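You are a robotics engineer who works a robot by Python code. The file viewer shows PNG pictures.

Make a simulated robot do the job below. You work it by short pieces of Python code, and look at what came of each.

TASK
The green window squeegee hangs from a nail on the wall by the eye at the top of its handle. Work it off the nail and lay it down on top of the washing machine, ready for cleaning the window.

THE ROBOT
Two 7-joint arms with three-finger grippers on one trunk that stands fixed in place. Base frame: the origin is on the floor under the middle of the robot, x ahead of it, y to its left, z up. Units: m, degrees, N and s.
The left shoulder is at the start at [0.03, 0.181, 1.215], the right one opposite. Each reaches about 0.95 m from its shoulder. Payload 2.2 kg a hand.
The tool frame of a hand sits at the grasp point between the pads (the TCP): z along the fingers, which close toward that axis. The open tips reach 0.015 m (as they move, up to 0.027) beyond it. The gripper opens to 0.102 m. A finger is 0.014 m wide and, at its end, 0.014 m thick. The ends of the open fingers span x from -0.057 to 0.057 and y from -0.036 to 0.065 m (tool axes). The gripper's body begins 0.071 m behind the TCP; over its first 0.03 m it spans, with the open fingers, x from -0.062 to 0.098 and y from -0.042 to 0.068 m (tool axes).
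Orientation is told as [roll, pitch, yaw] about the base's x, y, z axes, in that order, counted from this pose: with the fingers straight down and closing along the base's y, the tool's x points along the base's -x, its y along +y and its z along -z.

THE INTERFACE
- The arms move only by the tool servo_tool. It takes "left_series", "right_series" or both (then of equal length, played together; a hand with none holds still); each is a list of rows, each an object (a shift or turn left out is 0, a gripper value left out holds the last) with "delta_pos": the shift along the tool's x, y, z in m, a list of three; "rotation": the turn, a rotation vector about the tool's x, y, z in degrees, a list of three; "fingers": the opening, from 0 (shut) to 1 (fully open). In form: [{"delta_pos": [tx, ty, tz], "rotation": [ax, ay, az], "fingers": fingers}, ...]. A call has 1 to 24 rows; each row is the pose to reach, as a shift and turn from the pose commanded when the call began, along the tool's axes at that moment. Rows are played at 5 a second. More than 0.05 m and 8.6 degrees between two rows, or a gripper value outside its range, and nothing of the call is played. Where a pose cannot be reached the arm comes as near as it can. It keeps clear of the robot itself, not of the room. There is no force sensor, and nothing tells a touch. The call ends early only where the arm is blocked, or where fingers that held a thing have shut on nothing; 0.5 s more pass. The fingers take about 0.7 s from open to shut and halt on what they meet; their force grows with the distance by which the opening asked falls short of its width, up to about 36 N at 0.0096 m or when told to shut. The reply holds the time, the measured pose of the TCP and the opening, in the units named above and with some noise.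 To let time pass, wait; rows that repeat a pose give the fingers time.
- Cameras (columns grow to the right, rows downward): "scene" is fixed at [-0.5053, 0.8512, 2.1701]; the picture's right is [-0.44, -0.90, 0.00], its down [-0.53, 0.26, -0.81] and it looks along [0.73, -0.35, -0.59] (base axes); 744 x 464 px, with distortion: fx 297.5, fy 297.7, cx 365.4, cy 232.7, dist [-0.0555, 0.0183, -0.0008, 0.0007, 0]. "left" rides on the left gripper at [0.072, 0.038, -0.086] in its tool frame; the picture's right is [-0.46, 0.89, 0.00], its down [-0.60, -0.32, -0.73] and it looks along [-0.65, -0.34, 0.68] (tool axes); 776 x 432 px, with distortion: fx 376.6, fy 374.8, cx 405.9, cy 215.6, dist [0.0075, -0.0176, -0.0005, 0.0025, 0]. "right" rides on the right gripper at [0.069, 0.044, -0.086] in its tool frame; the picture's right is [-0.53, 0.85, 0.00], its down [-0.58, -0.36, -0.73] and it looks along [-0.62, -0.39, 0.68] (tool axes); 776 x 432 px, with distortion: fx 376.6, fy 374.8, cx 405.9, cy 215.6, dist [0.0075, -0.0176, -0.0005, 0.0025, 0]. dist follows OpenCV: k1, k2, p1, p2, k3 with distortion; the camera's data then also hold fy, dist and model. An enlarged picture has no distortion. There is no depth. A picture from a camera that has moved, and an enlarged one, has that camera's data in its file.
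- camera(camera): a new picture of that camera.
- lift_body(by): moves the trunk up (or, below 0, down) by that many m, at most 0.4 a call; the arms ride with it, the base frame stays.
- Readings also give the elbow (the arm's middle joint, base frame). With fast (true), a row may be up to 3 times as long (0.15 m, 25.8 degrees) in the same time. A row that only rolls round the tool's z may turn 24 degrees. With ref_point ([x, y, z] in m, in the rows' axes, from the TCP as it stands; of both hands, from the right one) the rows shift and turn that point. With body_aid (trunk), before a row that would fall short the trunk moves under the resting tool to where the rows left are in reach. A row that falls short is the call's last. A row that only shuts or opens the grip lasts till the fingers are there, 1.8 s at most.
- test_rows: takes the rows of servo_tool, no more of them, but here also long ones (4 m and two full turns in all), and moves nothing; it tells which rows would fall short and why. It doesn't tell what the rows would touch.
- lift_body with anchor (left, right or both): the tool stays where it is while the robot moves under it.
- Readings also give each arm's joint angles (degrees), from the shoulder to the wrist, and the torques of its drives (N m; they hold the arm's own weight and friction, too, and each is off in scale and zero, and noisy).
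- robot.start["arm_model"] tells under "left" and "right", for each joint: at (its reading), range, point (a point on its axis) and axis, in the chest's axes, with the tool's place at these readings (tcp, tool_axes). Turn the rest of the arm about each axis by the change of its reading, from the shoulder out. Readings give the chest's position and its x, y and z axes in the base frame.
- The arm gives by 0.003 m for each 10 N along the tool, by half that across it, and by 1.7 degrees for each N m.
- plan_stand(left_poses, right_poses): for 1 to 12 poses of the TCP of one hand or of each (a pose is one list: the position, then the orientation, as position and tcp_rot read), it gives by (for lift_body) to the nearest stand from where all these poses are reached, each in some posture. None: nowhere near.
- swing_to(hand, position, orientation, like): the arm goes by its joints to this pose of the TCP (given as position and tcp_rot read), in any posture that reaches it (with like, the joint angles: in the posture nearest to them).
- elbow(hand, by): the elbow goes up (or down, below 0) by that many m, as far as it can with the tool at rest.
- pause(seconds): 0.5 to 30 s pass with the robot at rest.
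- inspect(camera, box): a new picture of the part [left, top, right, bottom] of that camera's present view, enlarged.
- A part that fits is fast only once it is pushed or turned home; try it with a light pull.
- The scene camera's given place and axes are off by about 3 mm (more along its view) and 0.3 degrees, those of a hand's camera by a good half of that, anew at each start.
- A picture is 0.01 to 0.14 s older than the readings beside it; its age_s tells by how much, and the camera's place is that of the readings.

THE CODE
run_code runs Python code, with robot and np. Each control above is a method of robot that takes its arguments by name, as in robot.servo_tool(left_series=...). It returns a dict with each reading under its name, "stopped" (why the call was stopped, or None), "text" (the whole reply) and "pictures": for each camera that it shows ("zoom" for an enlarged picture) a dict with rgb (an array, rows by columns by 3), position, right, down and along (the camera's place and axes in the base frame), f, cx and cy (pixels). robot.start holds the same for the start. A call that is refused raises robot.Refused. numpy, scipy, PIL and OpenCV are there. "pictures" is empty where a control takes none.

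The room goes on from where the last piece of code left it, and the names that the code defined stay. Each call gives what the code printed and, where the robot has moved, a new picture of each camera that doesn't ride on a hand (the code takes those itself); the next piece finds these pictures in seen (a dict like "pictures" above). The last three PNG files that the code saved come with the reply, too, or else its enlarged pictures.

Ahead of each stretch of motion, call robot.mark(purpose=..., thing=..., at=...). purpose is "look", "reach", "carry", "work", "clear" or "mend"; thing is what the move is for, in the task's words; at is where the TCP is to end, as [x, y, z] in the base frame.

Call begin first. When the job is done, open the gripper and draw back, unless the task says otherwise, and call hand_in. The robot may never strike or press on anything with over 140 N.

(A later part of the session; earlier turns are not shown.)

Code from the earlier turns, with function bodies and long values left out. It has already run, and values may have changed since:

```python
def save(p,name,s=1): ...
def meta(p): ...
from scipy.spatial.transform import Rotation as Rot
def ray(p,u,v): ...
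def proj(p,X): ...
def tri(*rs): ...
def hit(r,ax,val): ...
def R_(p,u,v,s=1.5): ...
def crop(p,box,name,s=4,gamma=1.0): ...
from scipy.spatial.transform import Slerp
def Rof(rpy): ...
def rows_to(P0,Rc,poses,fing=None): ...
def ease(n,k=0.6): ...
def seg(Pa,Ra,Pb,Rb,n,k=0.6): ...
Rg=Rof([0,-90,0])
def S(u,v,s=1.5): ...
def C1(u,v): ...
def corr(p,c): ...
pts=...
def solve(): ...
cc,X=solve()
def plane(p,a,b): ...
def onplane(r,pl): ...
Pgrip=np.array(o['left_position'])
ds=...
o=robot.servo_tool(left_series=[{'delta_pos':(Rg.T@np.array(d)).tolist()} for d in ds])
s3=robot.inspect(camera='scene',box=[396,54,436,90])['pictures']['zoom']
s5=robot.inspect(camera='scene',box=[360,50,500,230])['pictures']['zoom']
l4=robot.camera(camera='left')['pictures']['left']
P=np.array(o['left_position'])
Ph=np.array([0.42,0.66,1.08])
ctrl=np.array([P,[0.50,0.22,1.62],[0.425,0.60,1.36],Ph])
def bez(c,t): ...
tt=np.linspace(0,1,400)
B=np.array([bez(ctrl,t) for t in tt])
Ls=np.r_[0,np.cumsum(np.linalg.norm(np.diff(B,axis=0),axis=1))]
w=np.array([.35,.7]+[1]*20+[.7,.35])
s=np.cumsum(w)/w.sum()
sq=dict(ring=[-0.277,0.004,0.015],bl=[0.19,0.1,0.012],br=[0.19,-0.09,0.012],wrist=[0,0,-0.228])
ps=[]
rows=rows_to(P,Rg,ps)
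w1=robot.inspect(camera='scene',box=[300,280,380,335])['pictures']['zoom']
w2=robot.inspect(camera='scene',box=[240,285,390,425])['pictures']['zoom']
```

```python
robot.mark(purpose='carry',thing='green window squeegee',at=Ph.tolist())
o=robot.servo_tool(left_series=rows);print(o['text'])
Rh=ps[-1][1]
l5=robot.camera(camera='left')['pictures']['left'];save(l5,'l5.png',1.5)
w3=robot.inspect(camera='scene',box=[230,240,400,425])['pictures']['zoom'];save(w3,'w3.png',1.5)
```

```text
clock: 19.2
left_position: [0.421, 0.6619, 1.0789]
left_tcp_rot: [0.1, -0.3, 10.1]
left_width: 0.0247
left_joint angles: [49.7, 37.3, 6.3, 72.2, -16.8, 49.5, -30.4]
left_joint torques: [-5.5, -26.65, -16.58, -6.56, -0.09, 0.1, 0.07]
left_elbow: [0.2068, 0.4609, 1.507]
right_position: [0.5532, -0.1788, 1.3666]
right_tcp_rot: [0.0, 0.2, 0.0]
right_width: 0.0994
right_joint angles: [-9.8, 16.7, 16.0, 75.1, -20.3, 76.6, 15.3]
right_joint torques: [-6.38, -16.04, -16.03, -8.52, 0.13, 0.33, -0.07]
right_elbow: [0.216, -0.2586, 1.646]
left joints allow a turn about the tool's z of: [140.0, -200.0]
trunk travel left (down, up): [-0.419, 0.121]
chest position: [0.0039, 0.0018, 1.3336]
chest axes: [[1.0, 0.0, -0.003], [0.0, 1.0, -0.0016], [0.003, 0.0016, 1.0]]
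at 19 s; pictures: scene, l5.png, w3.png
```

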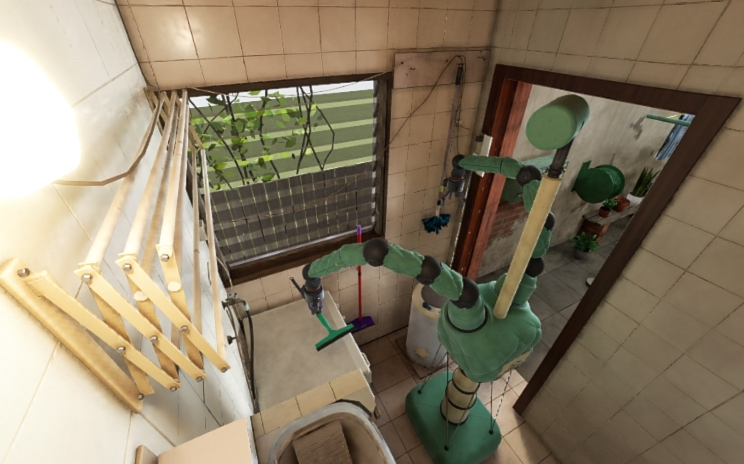

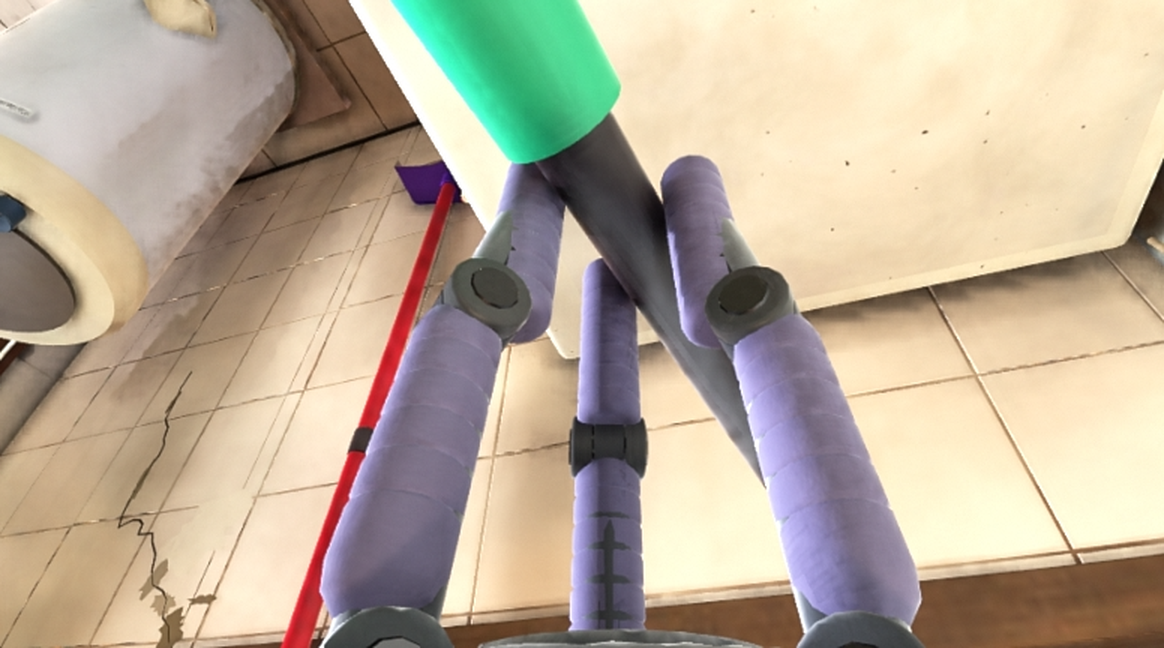

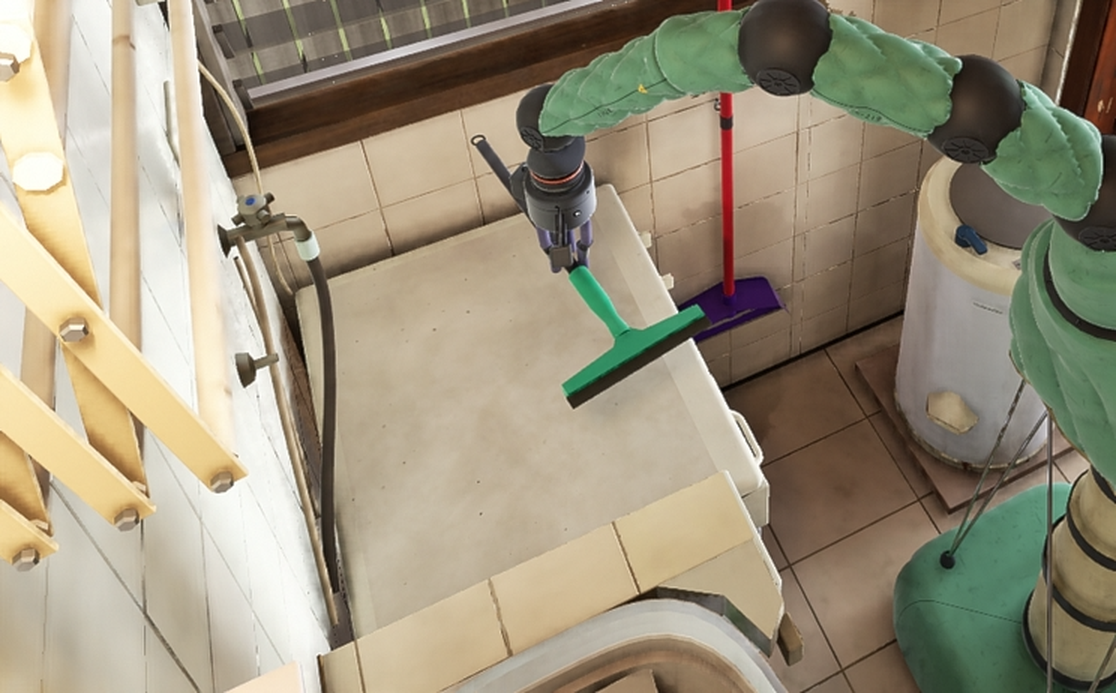

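```python
L5=corr(l5,cc[1]);W2=corr(w2,cc[0]);W3=corr(w3,cc[0])
pairs=[((924,132),(395,217)),((847,162),(438,194)),((1083,127),(323,152)),((988,114),(354,217)),((962,170),(388,184)),((767,132),(495,206)),((832,230),(470,149)),((1124,247),(213,167)),((563,360),(627,25))]
for a,b in pairs: print(a,tri(ray(L5,*S(*a)),ray(W2,*S(*b))))
print('kink',proj(L5,X['kink'])*1.5,'crack',proj(L5,X['crack'])*1.5)
b1=robot.inspect(camera='left',box=[470,0,776,175])['pictures']['zoom'];save(b1,'b1.png',1.5)
b2=robot.inspect(camera='scene',box=[245,298,315,345])['pictures']['zoom'];save(b2,'b2.png',1.5)
b3=robot.inspect(camera='scene',box=[280,270,365,355])['pictures']['zoom'];save(b3,'b3.png',1.5)
```

```text
(924, 132) (array([0.6047, 0.8387, 0.7915]), [0.0008701811712374379, 0.0008701811712372793])
(847, 162) (array([0.6145, 0.7865, 0.7907]), [0.0012976590540207385, 0.001297659054020698])
(1083, 127) (array([0.5867, 0.8868, 0.9065]), [0.03399049707844605, 0.03399049707844594])
(988, 114) (array([0.6061, 0.879 , 0.8022]), [0.009167045982376547, 0.009167045982376942])
(962, 170) (array([0.5951, 0.8367, 0.8585]), [0.0027338908060166793, 0.0027338908060166598])
(767, 132) (array([0.5692, 0.7317, 0.7927]), [0.00020831430841311885, 0.00020831430841341132])
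(832, 230) (array([0.5668, 0.7457, 0.9093]), [0.002913683873088779, 0.0029136838730886676])
(1124, 247) (array([0.7785, 1.0184, 0.7831]), [0.0004444523773952048, 0.0004444523773955509])
(563, 360) (array([0.7786, 0.4952, 0.7818]), [0.0001702701638347741, 0.00017027016383475938])
kink [118.8101 526.2718] crack [192.2497 371.567 ]
at 19 s; pictures: b1.png, b2.png, b3.png
```

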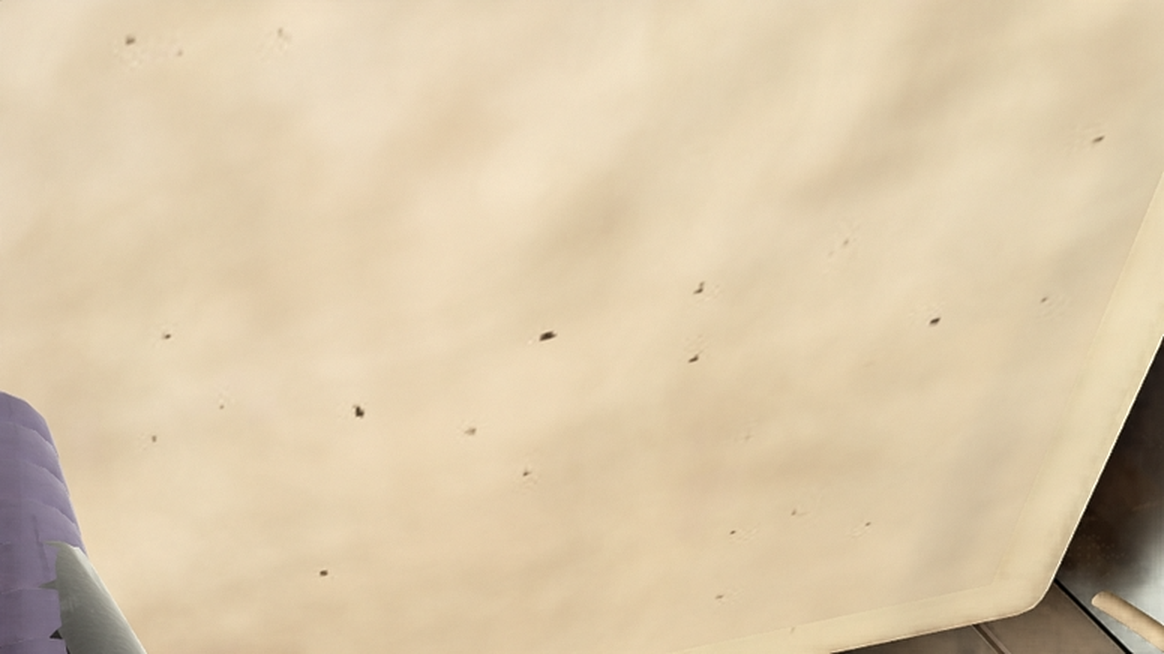

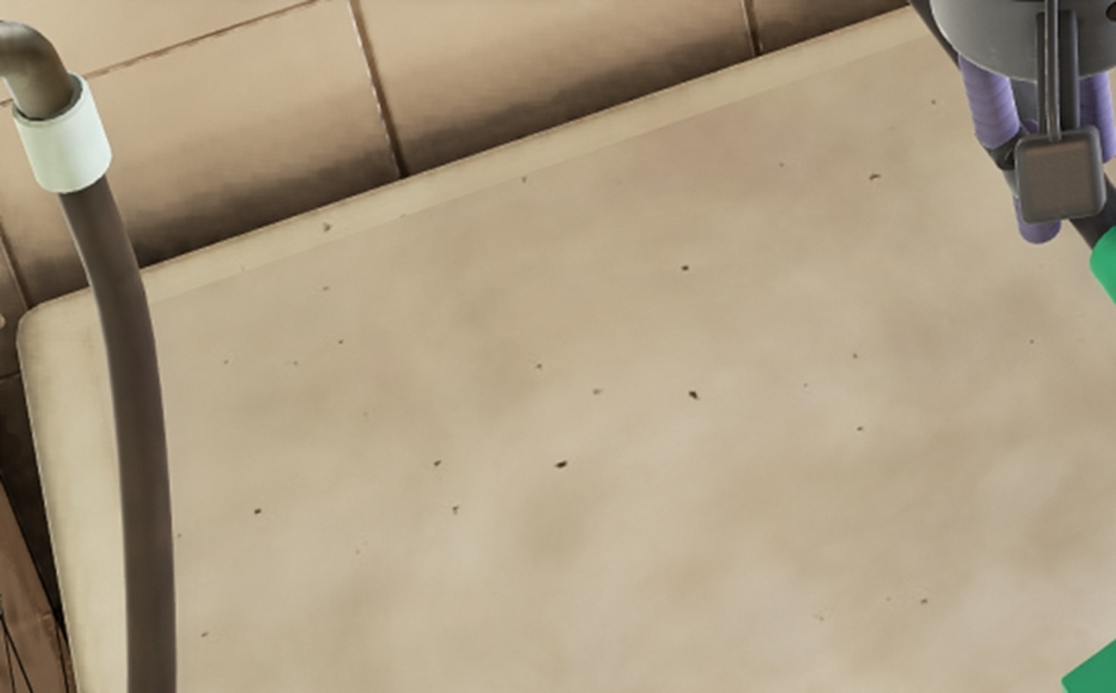

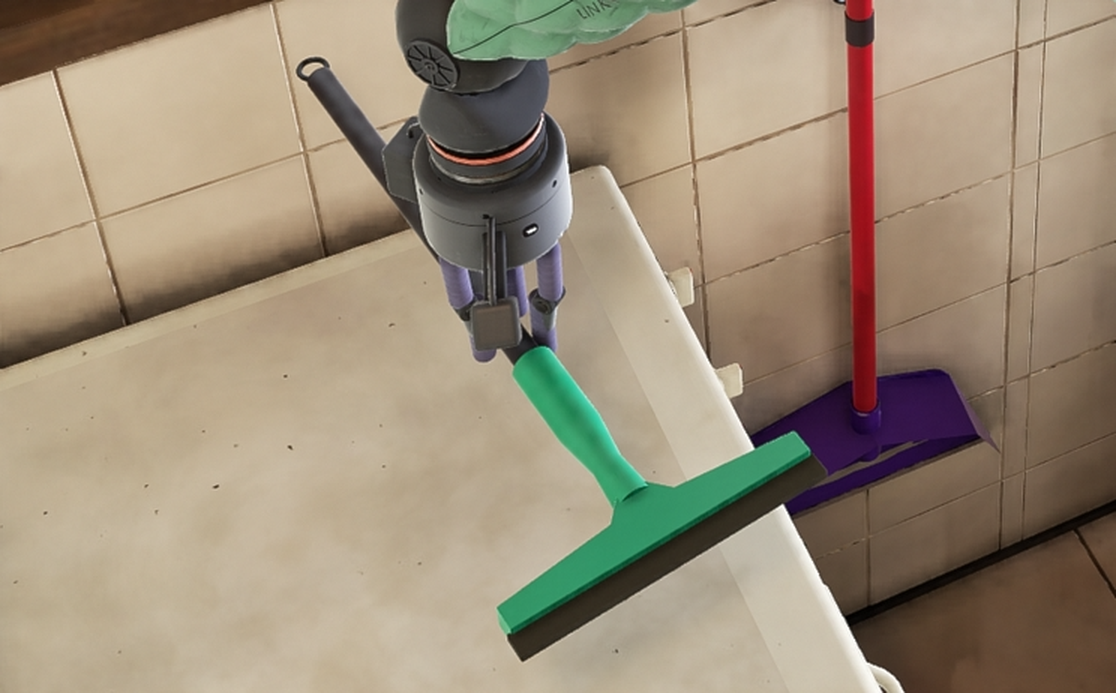

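```python
def dark(p,uv,r=5):
    g=np.asarray(p['rgb']).astype(float).mean(2);u,v=int(round(uv[0])),int(round(uv[1]))
    w_=g[v-r:v+r+1,u-r:u+r+1];d=np.median(w_)-w_;d=np.clip(d-0.35*d.max(),0,None)
    yy,xx=np.mgrid[-r:r+1,-r:r+1];return (u+(d*xx).sum()/d.sum(),v+(d*yy).sum()/d.sum())
sp=[((547,336),(561,464)),((359,411),(693,395)),((935,321),(257,511)),((699,289),(455,509)),((694,358),(437,463)),((167,336),(860,428)),((323,573),(685,268)),((1098,139),(205,634))]
for i,(a,b) in enumerate(sp): pts['sp%d'%i]=[(0,b2,dark(b2,S(*b))),(1,b1,dark(b1,S(*a)))]
pts['kink'].append((1,l5,S(119,526)));pts['crack'].append((1,l5,S(191,372)))
cc,X=solve();print(cc)
for k,v in X.items():
    if k[:2]=='sp':print(k,v)
H=np.mean([X['sp%d'%i][2] for i in range(8)]);print(H)
W2=corr(w2,cc[0]);B3=corr(b3,cc[0])
print([hit(ray(W2,*S(*q)),2,H)[:2] for q in [(213,167),(627,25),(829,418),(598,52)]])
P=np.array(o['left_position']);Rm=Rof(o['left_tcp_rot'])
for n,v,q in [('ring',[-0.2662,0.004,0.0155],(313,69)),('headL',[0.176,0.096,0.006],(510,630)),('headR',[0.176,-0.088,0.006],(810,450))]:
    print(n,(proj(B3,P+Rm@v)+.5)*1.5-.5,q)
Pd=np.array([0.435,0.675,H+0.028]);Rd=Rof([0,0,8])
print(robot.test_rows(left_series=rows_to(P,Rh,seg(P,Rh,Pd-[0,0,0.01],Rd,9)))['text'])
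```

```text
cost 6.065799584726764 132 wall [ 0.8002 -0.0003]
[[ 0.0001 -0.0002  0.0003  0.0053 -0.0035 -0.0004]
 [-0.0012  0.0019  0.0009 -0.0015 -0.0008 -0.0017]
 [-0.0003 -0.0009  0.0001  0.0011 -0.0004 -0.0002]]
spot [0.8003 0.3319 0.8972]
sp0 [0.6046 0.8393 0.7903]
sp1 [0.614  0.786  0.7908]
sp2 [0.6344 0.9476 0.7898]
sp3 [0.6027 0.88   0.7901]
sp4 [0.6263 0.882  0.79  ]
sp5 [0.5701 0.7322 0.7913]
sp6 [0.6755 0.774  0.7904]
sp7 [0.5887 0.9744 0.7899]
0.7903266427416579
[array([0.7698, 1.0184]), array([0.7698, 0.4981]), array([0.1749, 0.4985]), array([0.7418, 0.5479])]
ring [311.139   65.0351] (313, 69)
headL [505.8395 621.0854] (510, 630)
headR [802.7617 445.375 ] (810, 450)
every row is in reach
at 19 s; pictures: scene
```

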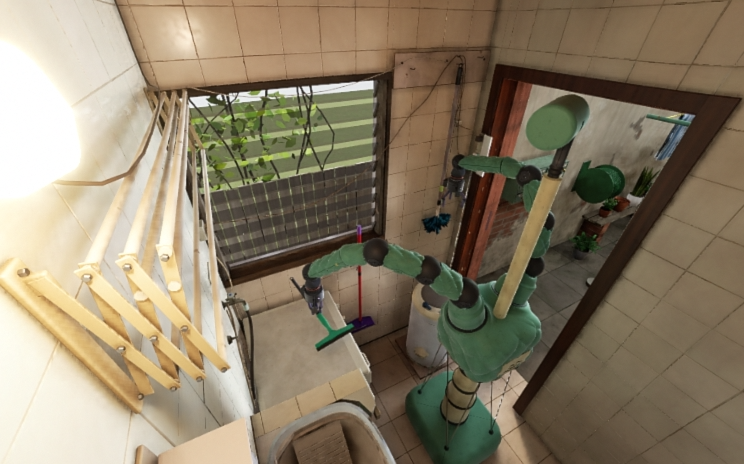

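```python
Pd=np.array([0.435,0.675,0.8205])
robot.mark(purpose='carry',thing='green window squeegee',at=Pd.tolist())
s=np.array([0.07,0.21,0.38,0.55,0.70,0.82,0.91,0.96,0.987,1.0])
sl=Slerp([0,1],Rot.from_matrix([Rh,Rd]))
ps=[(P*(1-a)+Pd*a,sl(a).as_matrix()) for a in s]
o=robot.servo_tool(left_series=rows_to(P,Rh,ps));print(o['text'])
l6=robot.camera(camera='left')['pictures']['left'];save(l6,'l6.png',1.5)
w4=robot.inspect(camera='scene',box=[250,280,390,405])['pictures']['zoom'];save(w4,'w4.png',1.5)
```

```text
clock: 21.6
left_position: [0.436, 0.6734, 0.8228]
left_tcp_rot: [-0.1, -0.3, 8.1]
left_width: 0.0247
left_joint angles: [54.4, 74.2, 4.3, 42.6, -16.4, 43.2, -35.9]
left_joint torques: [-6.08, -27.73, -16.53, -6.57, 0.0, 0.23, -0.02]
left_elbow: [0.2462, 0.4846, 1.2789]
right_position: [0.5532, -0.1787, 1.3666]
right_tcp_rot: [0.0, 0.2, 0.0]
right_width: 0.0994
right_joint angles: [-9.8, 16.6, 16.0, 75.2, -20.3, 76.6, 15.3]
right_joint torques: [-6.33, -16.07, -16.04, -8.78, 0.1, 0.34, -0.05]
right_elbow: [0.216, -0.2586, 1.646]
left joints allow a turn about the tool's z of: [130.0, -210.0]
trunk travel left (down, up): [-0.419, 0.121]
chest position: [0.0041, 0.0021, 1.3336]
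chest axes: [[1.0, 0.0, -0.0032], [0.0, 1.0, -0.0018], [0.0032, 0.0018, 1.0]]
at 22 s; pictures: scene, l6.png, w4.png
```

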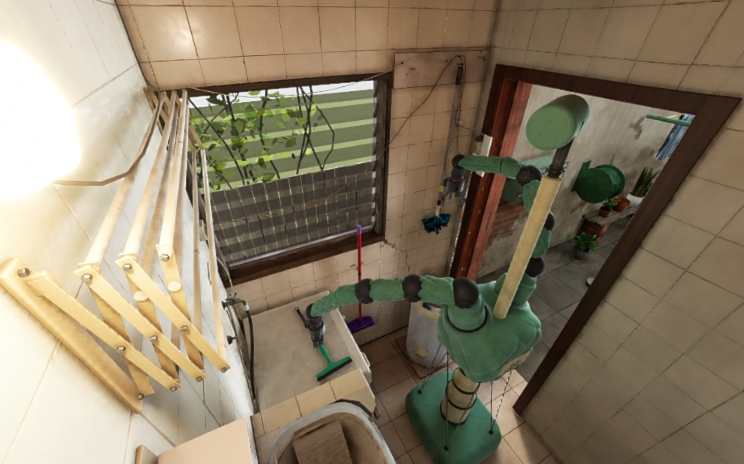

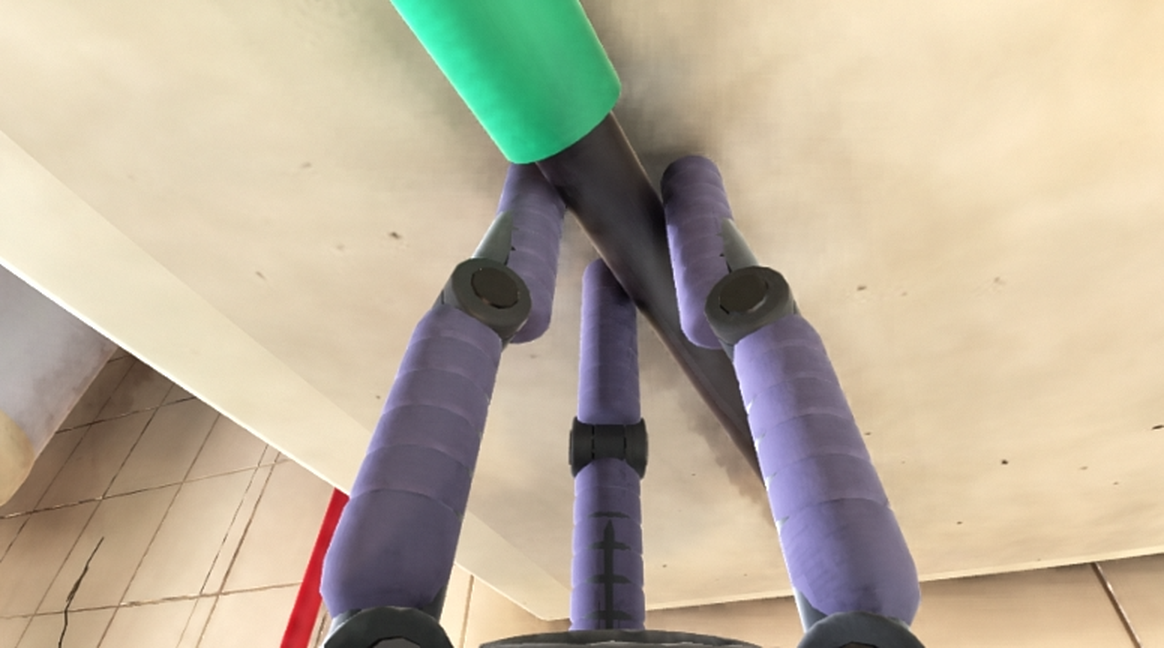

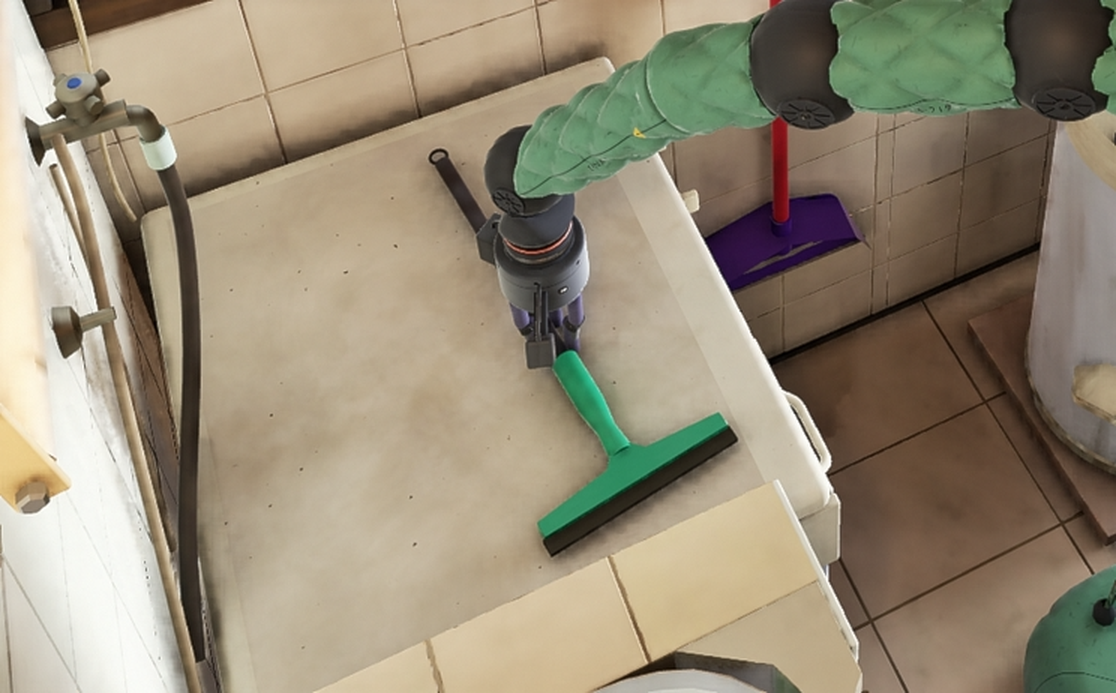

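```python
L6=corr(l6,cc[1]);B1=corr(b1,cc[1])
for k,q in [('sp1',(1004,462)),('sp5',(915,414)),('sp6',(959,523)),('sp0',(1158,427))]:
    print(k,(proj(L6,X[k])+.5)*1.5-.5,q,tri(ray(L6,*dark(l6,S(*q),3)),ray(B1,*pts[k][1][2])))
print(tri(ray(L6,*dark(l6,S(862,288),3)),ray(B1,*dark(b1,S(130,41)))))
```

```text
sp1 [1008.7491  461.8095] (1004, 462) (array([0.6147, 0.7854, 0.7901]), [0.0007778521218017619, 0.0007778521218020854])
sp5 [871.7216 433.5474] (915, 414) (array([0.572 , 0.741 , 0.7851]), [0.008184969272976652, 0.008184969272976758])
sp6 [962.7549 522.2434] (959, 523) (array([0.6757, 0.7732, 0.79  ]), [0.0008258350202137216, 0.0008258350202136268])
sp0 [1163.2382  425.6729] (1158, 427) (array([0.6053, 0.8387, 0.7899]), [0.0008520484020777196, 0.0008520484020776287])
(array([0.4863, 0.7312, 0.7911]), [0.0006300955671590521, 0.0006300955671591265])
at 22 s; pictures: none, as the robot has not moved
```

```python
P=np.array(o['left_position'])
robot.mark(purpose='carry',thing='green window squeegee',at=(P-[0,0,0.005]).tolist())
o=robot.servo_tool(left_series=[{'delta_pos':[0,0,0.003]},{'delta_pos':[0,0,0.005]}]);print(o['stopped'],o['left_position'],o['left_joint torques'])
if not o['stopped']:
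    P=np.array(o['left_position'])
    ds=[[0,0,0],[0,0,0],[0,0,0.008],[0,0,0.03],[-0.003,-0.004,0.065],[-0.01,-0.015,0.105],[-0.02,-0.03,0.145],[-0.03,-0.045,0.18],[-0.035,-0.055,0.20]]
    robot.mark(purpose='clear',thing='green window squeegee',at=(P+ds[-1]).tolist())
    fs=[0.33,0.6]+[0.6,0.8]+[1.0]*5
    o=robot.servo_tool(left_series=[{'delta_pos':(Rd.T@np.array(d)).tolist(),'fingers':f} for d,f in list(zip(ds,fs))[1:]]);print(o['text'])
l7=robot.camera(camera='left')['pictures']['left'];save(l7,'l7.png',1.5)
w5=robot.inspect(camera='scene',box=[250,280,390,405])['pictures']['zoom'];save(w5,'w5.png',1.5)
z10=robot.inspect(camera='scene',box=[360,40,500,200])['pictures']['zoom'];save(z10,'z10.png')
```

```text
None [0.4358, 0.6746, 0.8188] [-6.16, -25.39, -15.12, -5.85, 0.09, 0.13, 0.11]
clock: 26.4
left_position: [0.3983, 0.6193, 1.0134]
left_tcp_rot: [0.0, 0.0, 8.2]
left_width: 0.0991
left_joint angles: [50.4, 37.8, 8.5, 81.9, -20.6, 37.8, -27.5]
left_joint torques: [-5.23, -24.51, -15.34, -5.58, 0.08, 0.15, 0.01]
left_elbow: [0.2082, 0.467, 1.4967]
right_position: [0.5532, -0.1787, 1.3666]
right_tcp_rot: [0.0, 0.2, 0.0]
right_width: 0.0994
right_joint angles: [-9.8, 16.7, 16.0, 75.1, -20.3, 76.6, 15.3]
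right_joint torques: [-6.35, -16.05, -16.06, -8.7, 0.11, 0.3, -0.04]
right_elbow: [0.216, -0.2586, 1.646]
left joints allow a turn about the tool's z of: [140.0, -200.0]
trunk travel left (down, up): [-0.419, 0.121]
chest position: [0.0038, 0.0017, 1.3338]
chest axes: [[1.0, 0.0, -0.0029], [0.0, 1.0, -0.0015], [0.0029, 0.0015, 1.0]]
at 26 s; pictures: scene, l7.png, w5.png, z10.png
```

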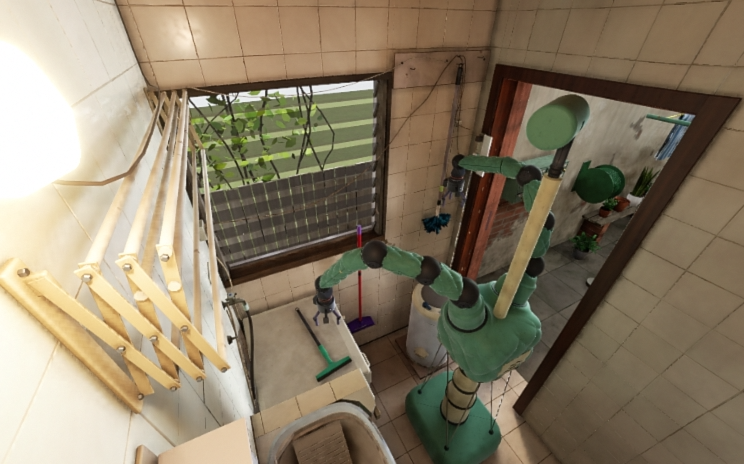

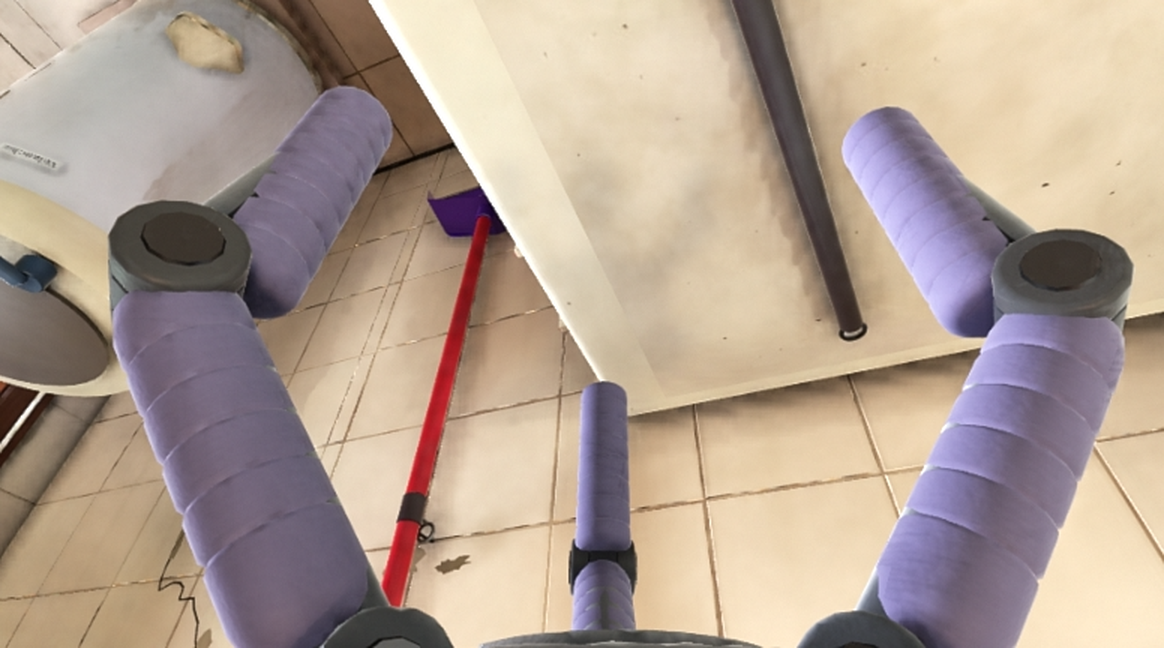

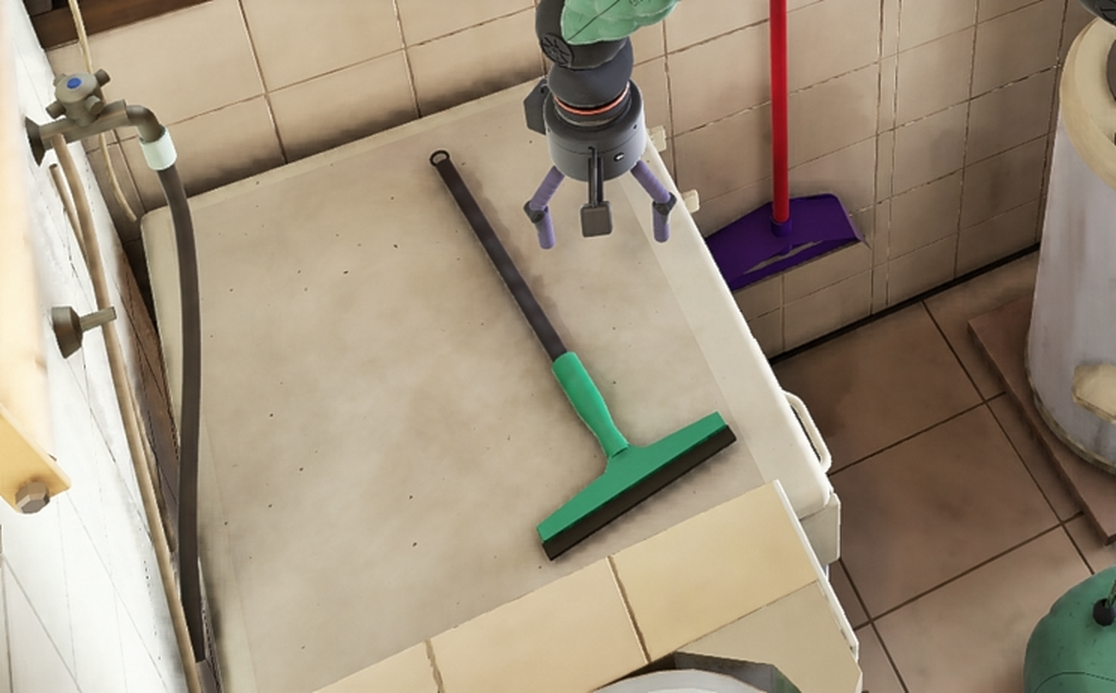

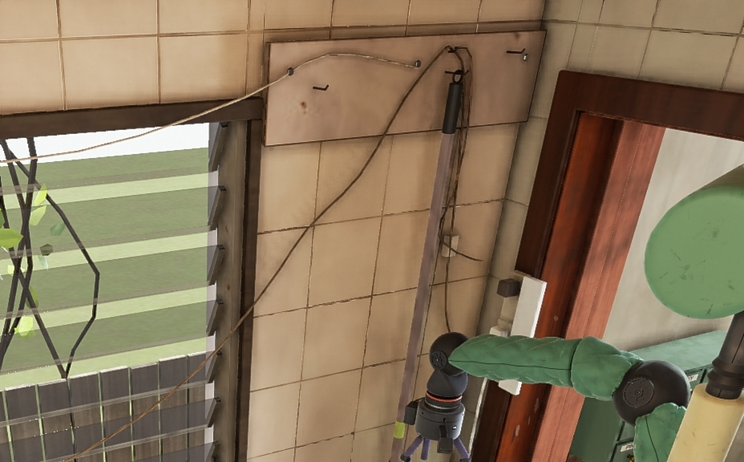

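Request:
hand_in()

```text
Handed in.
```

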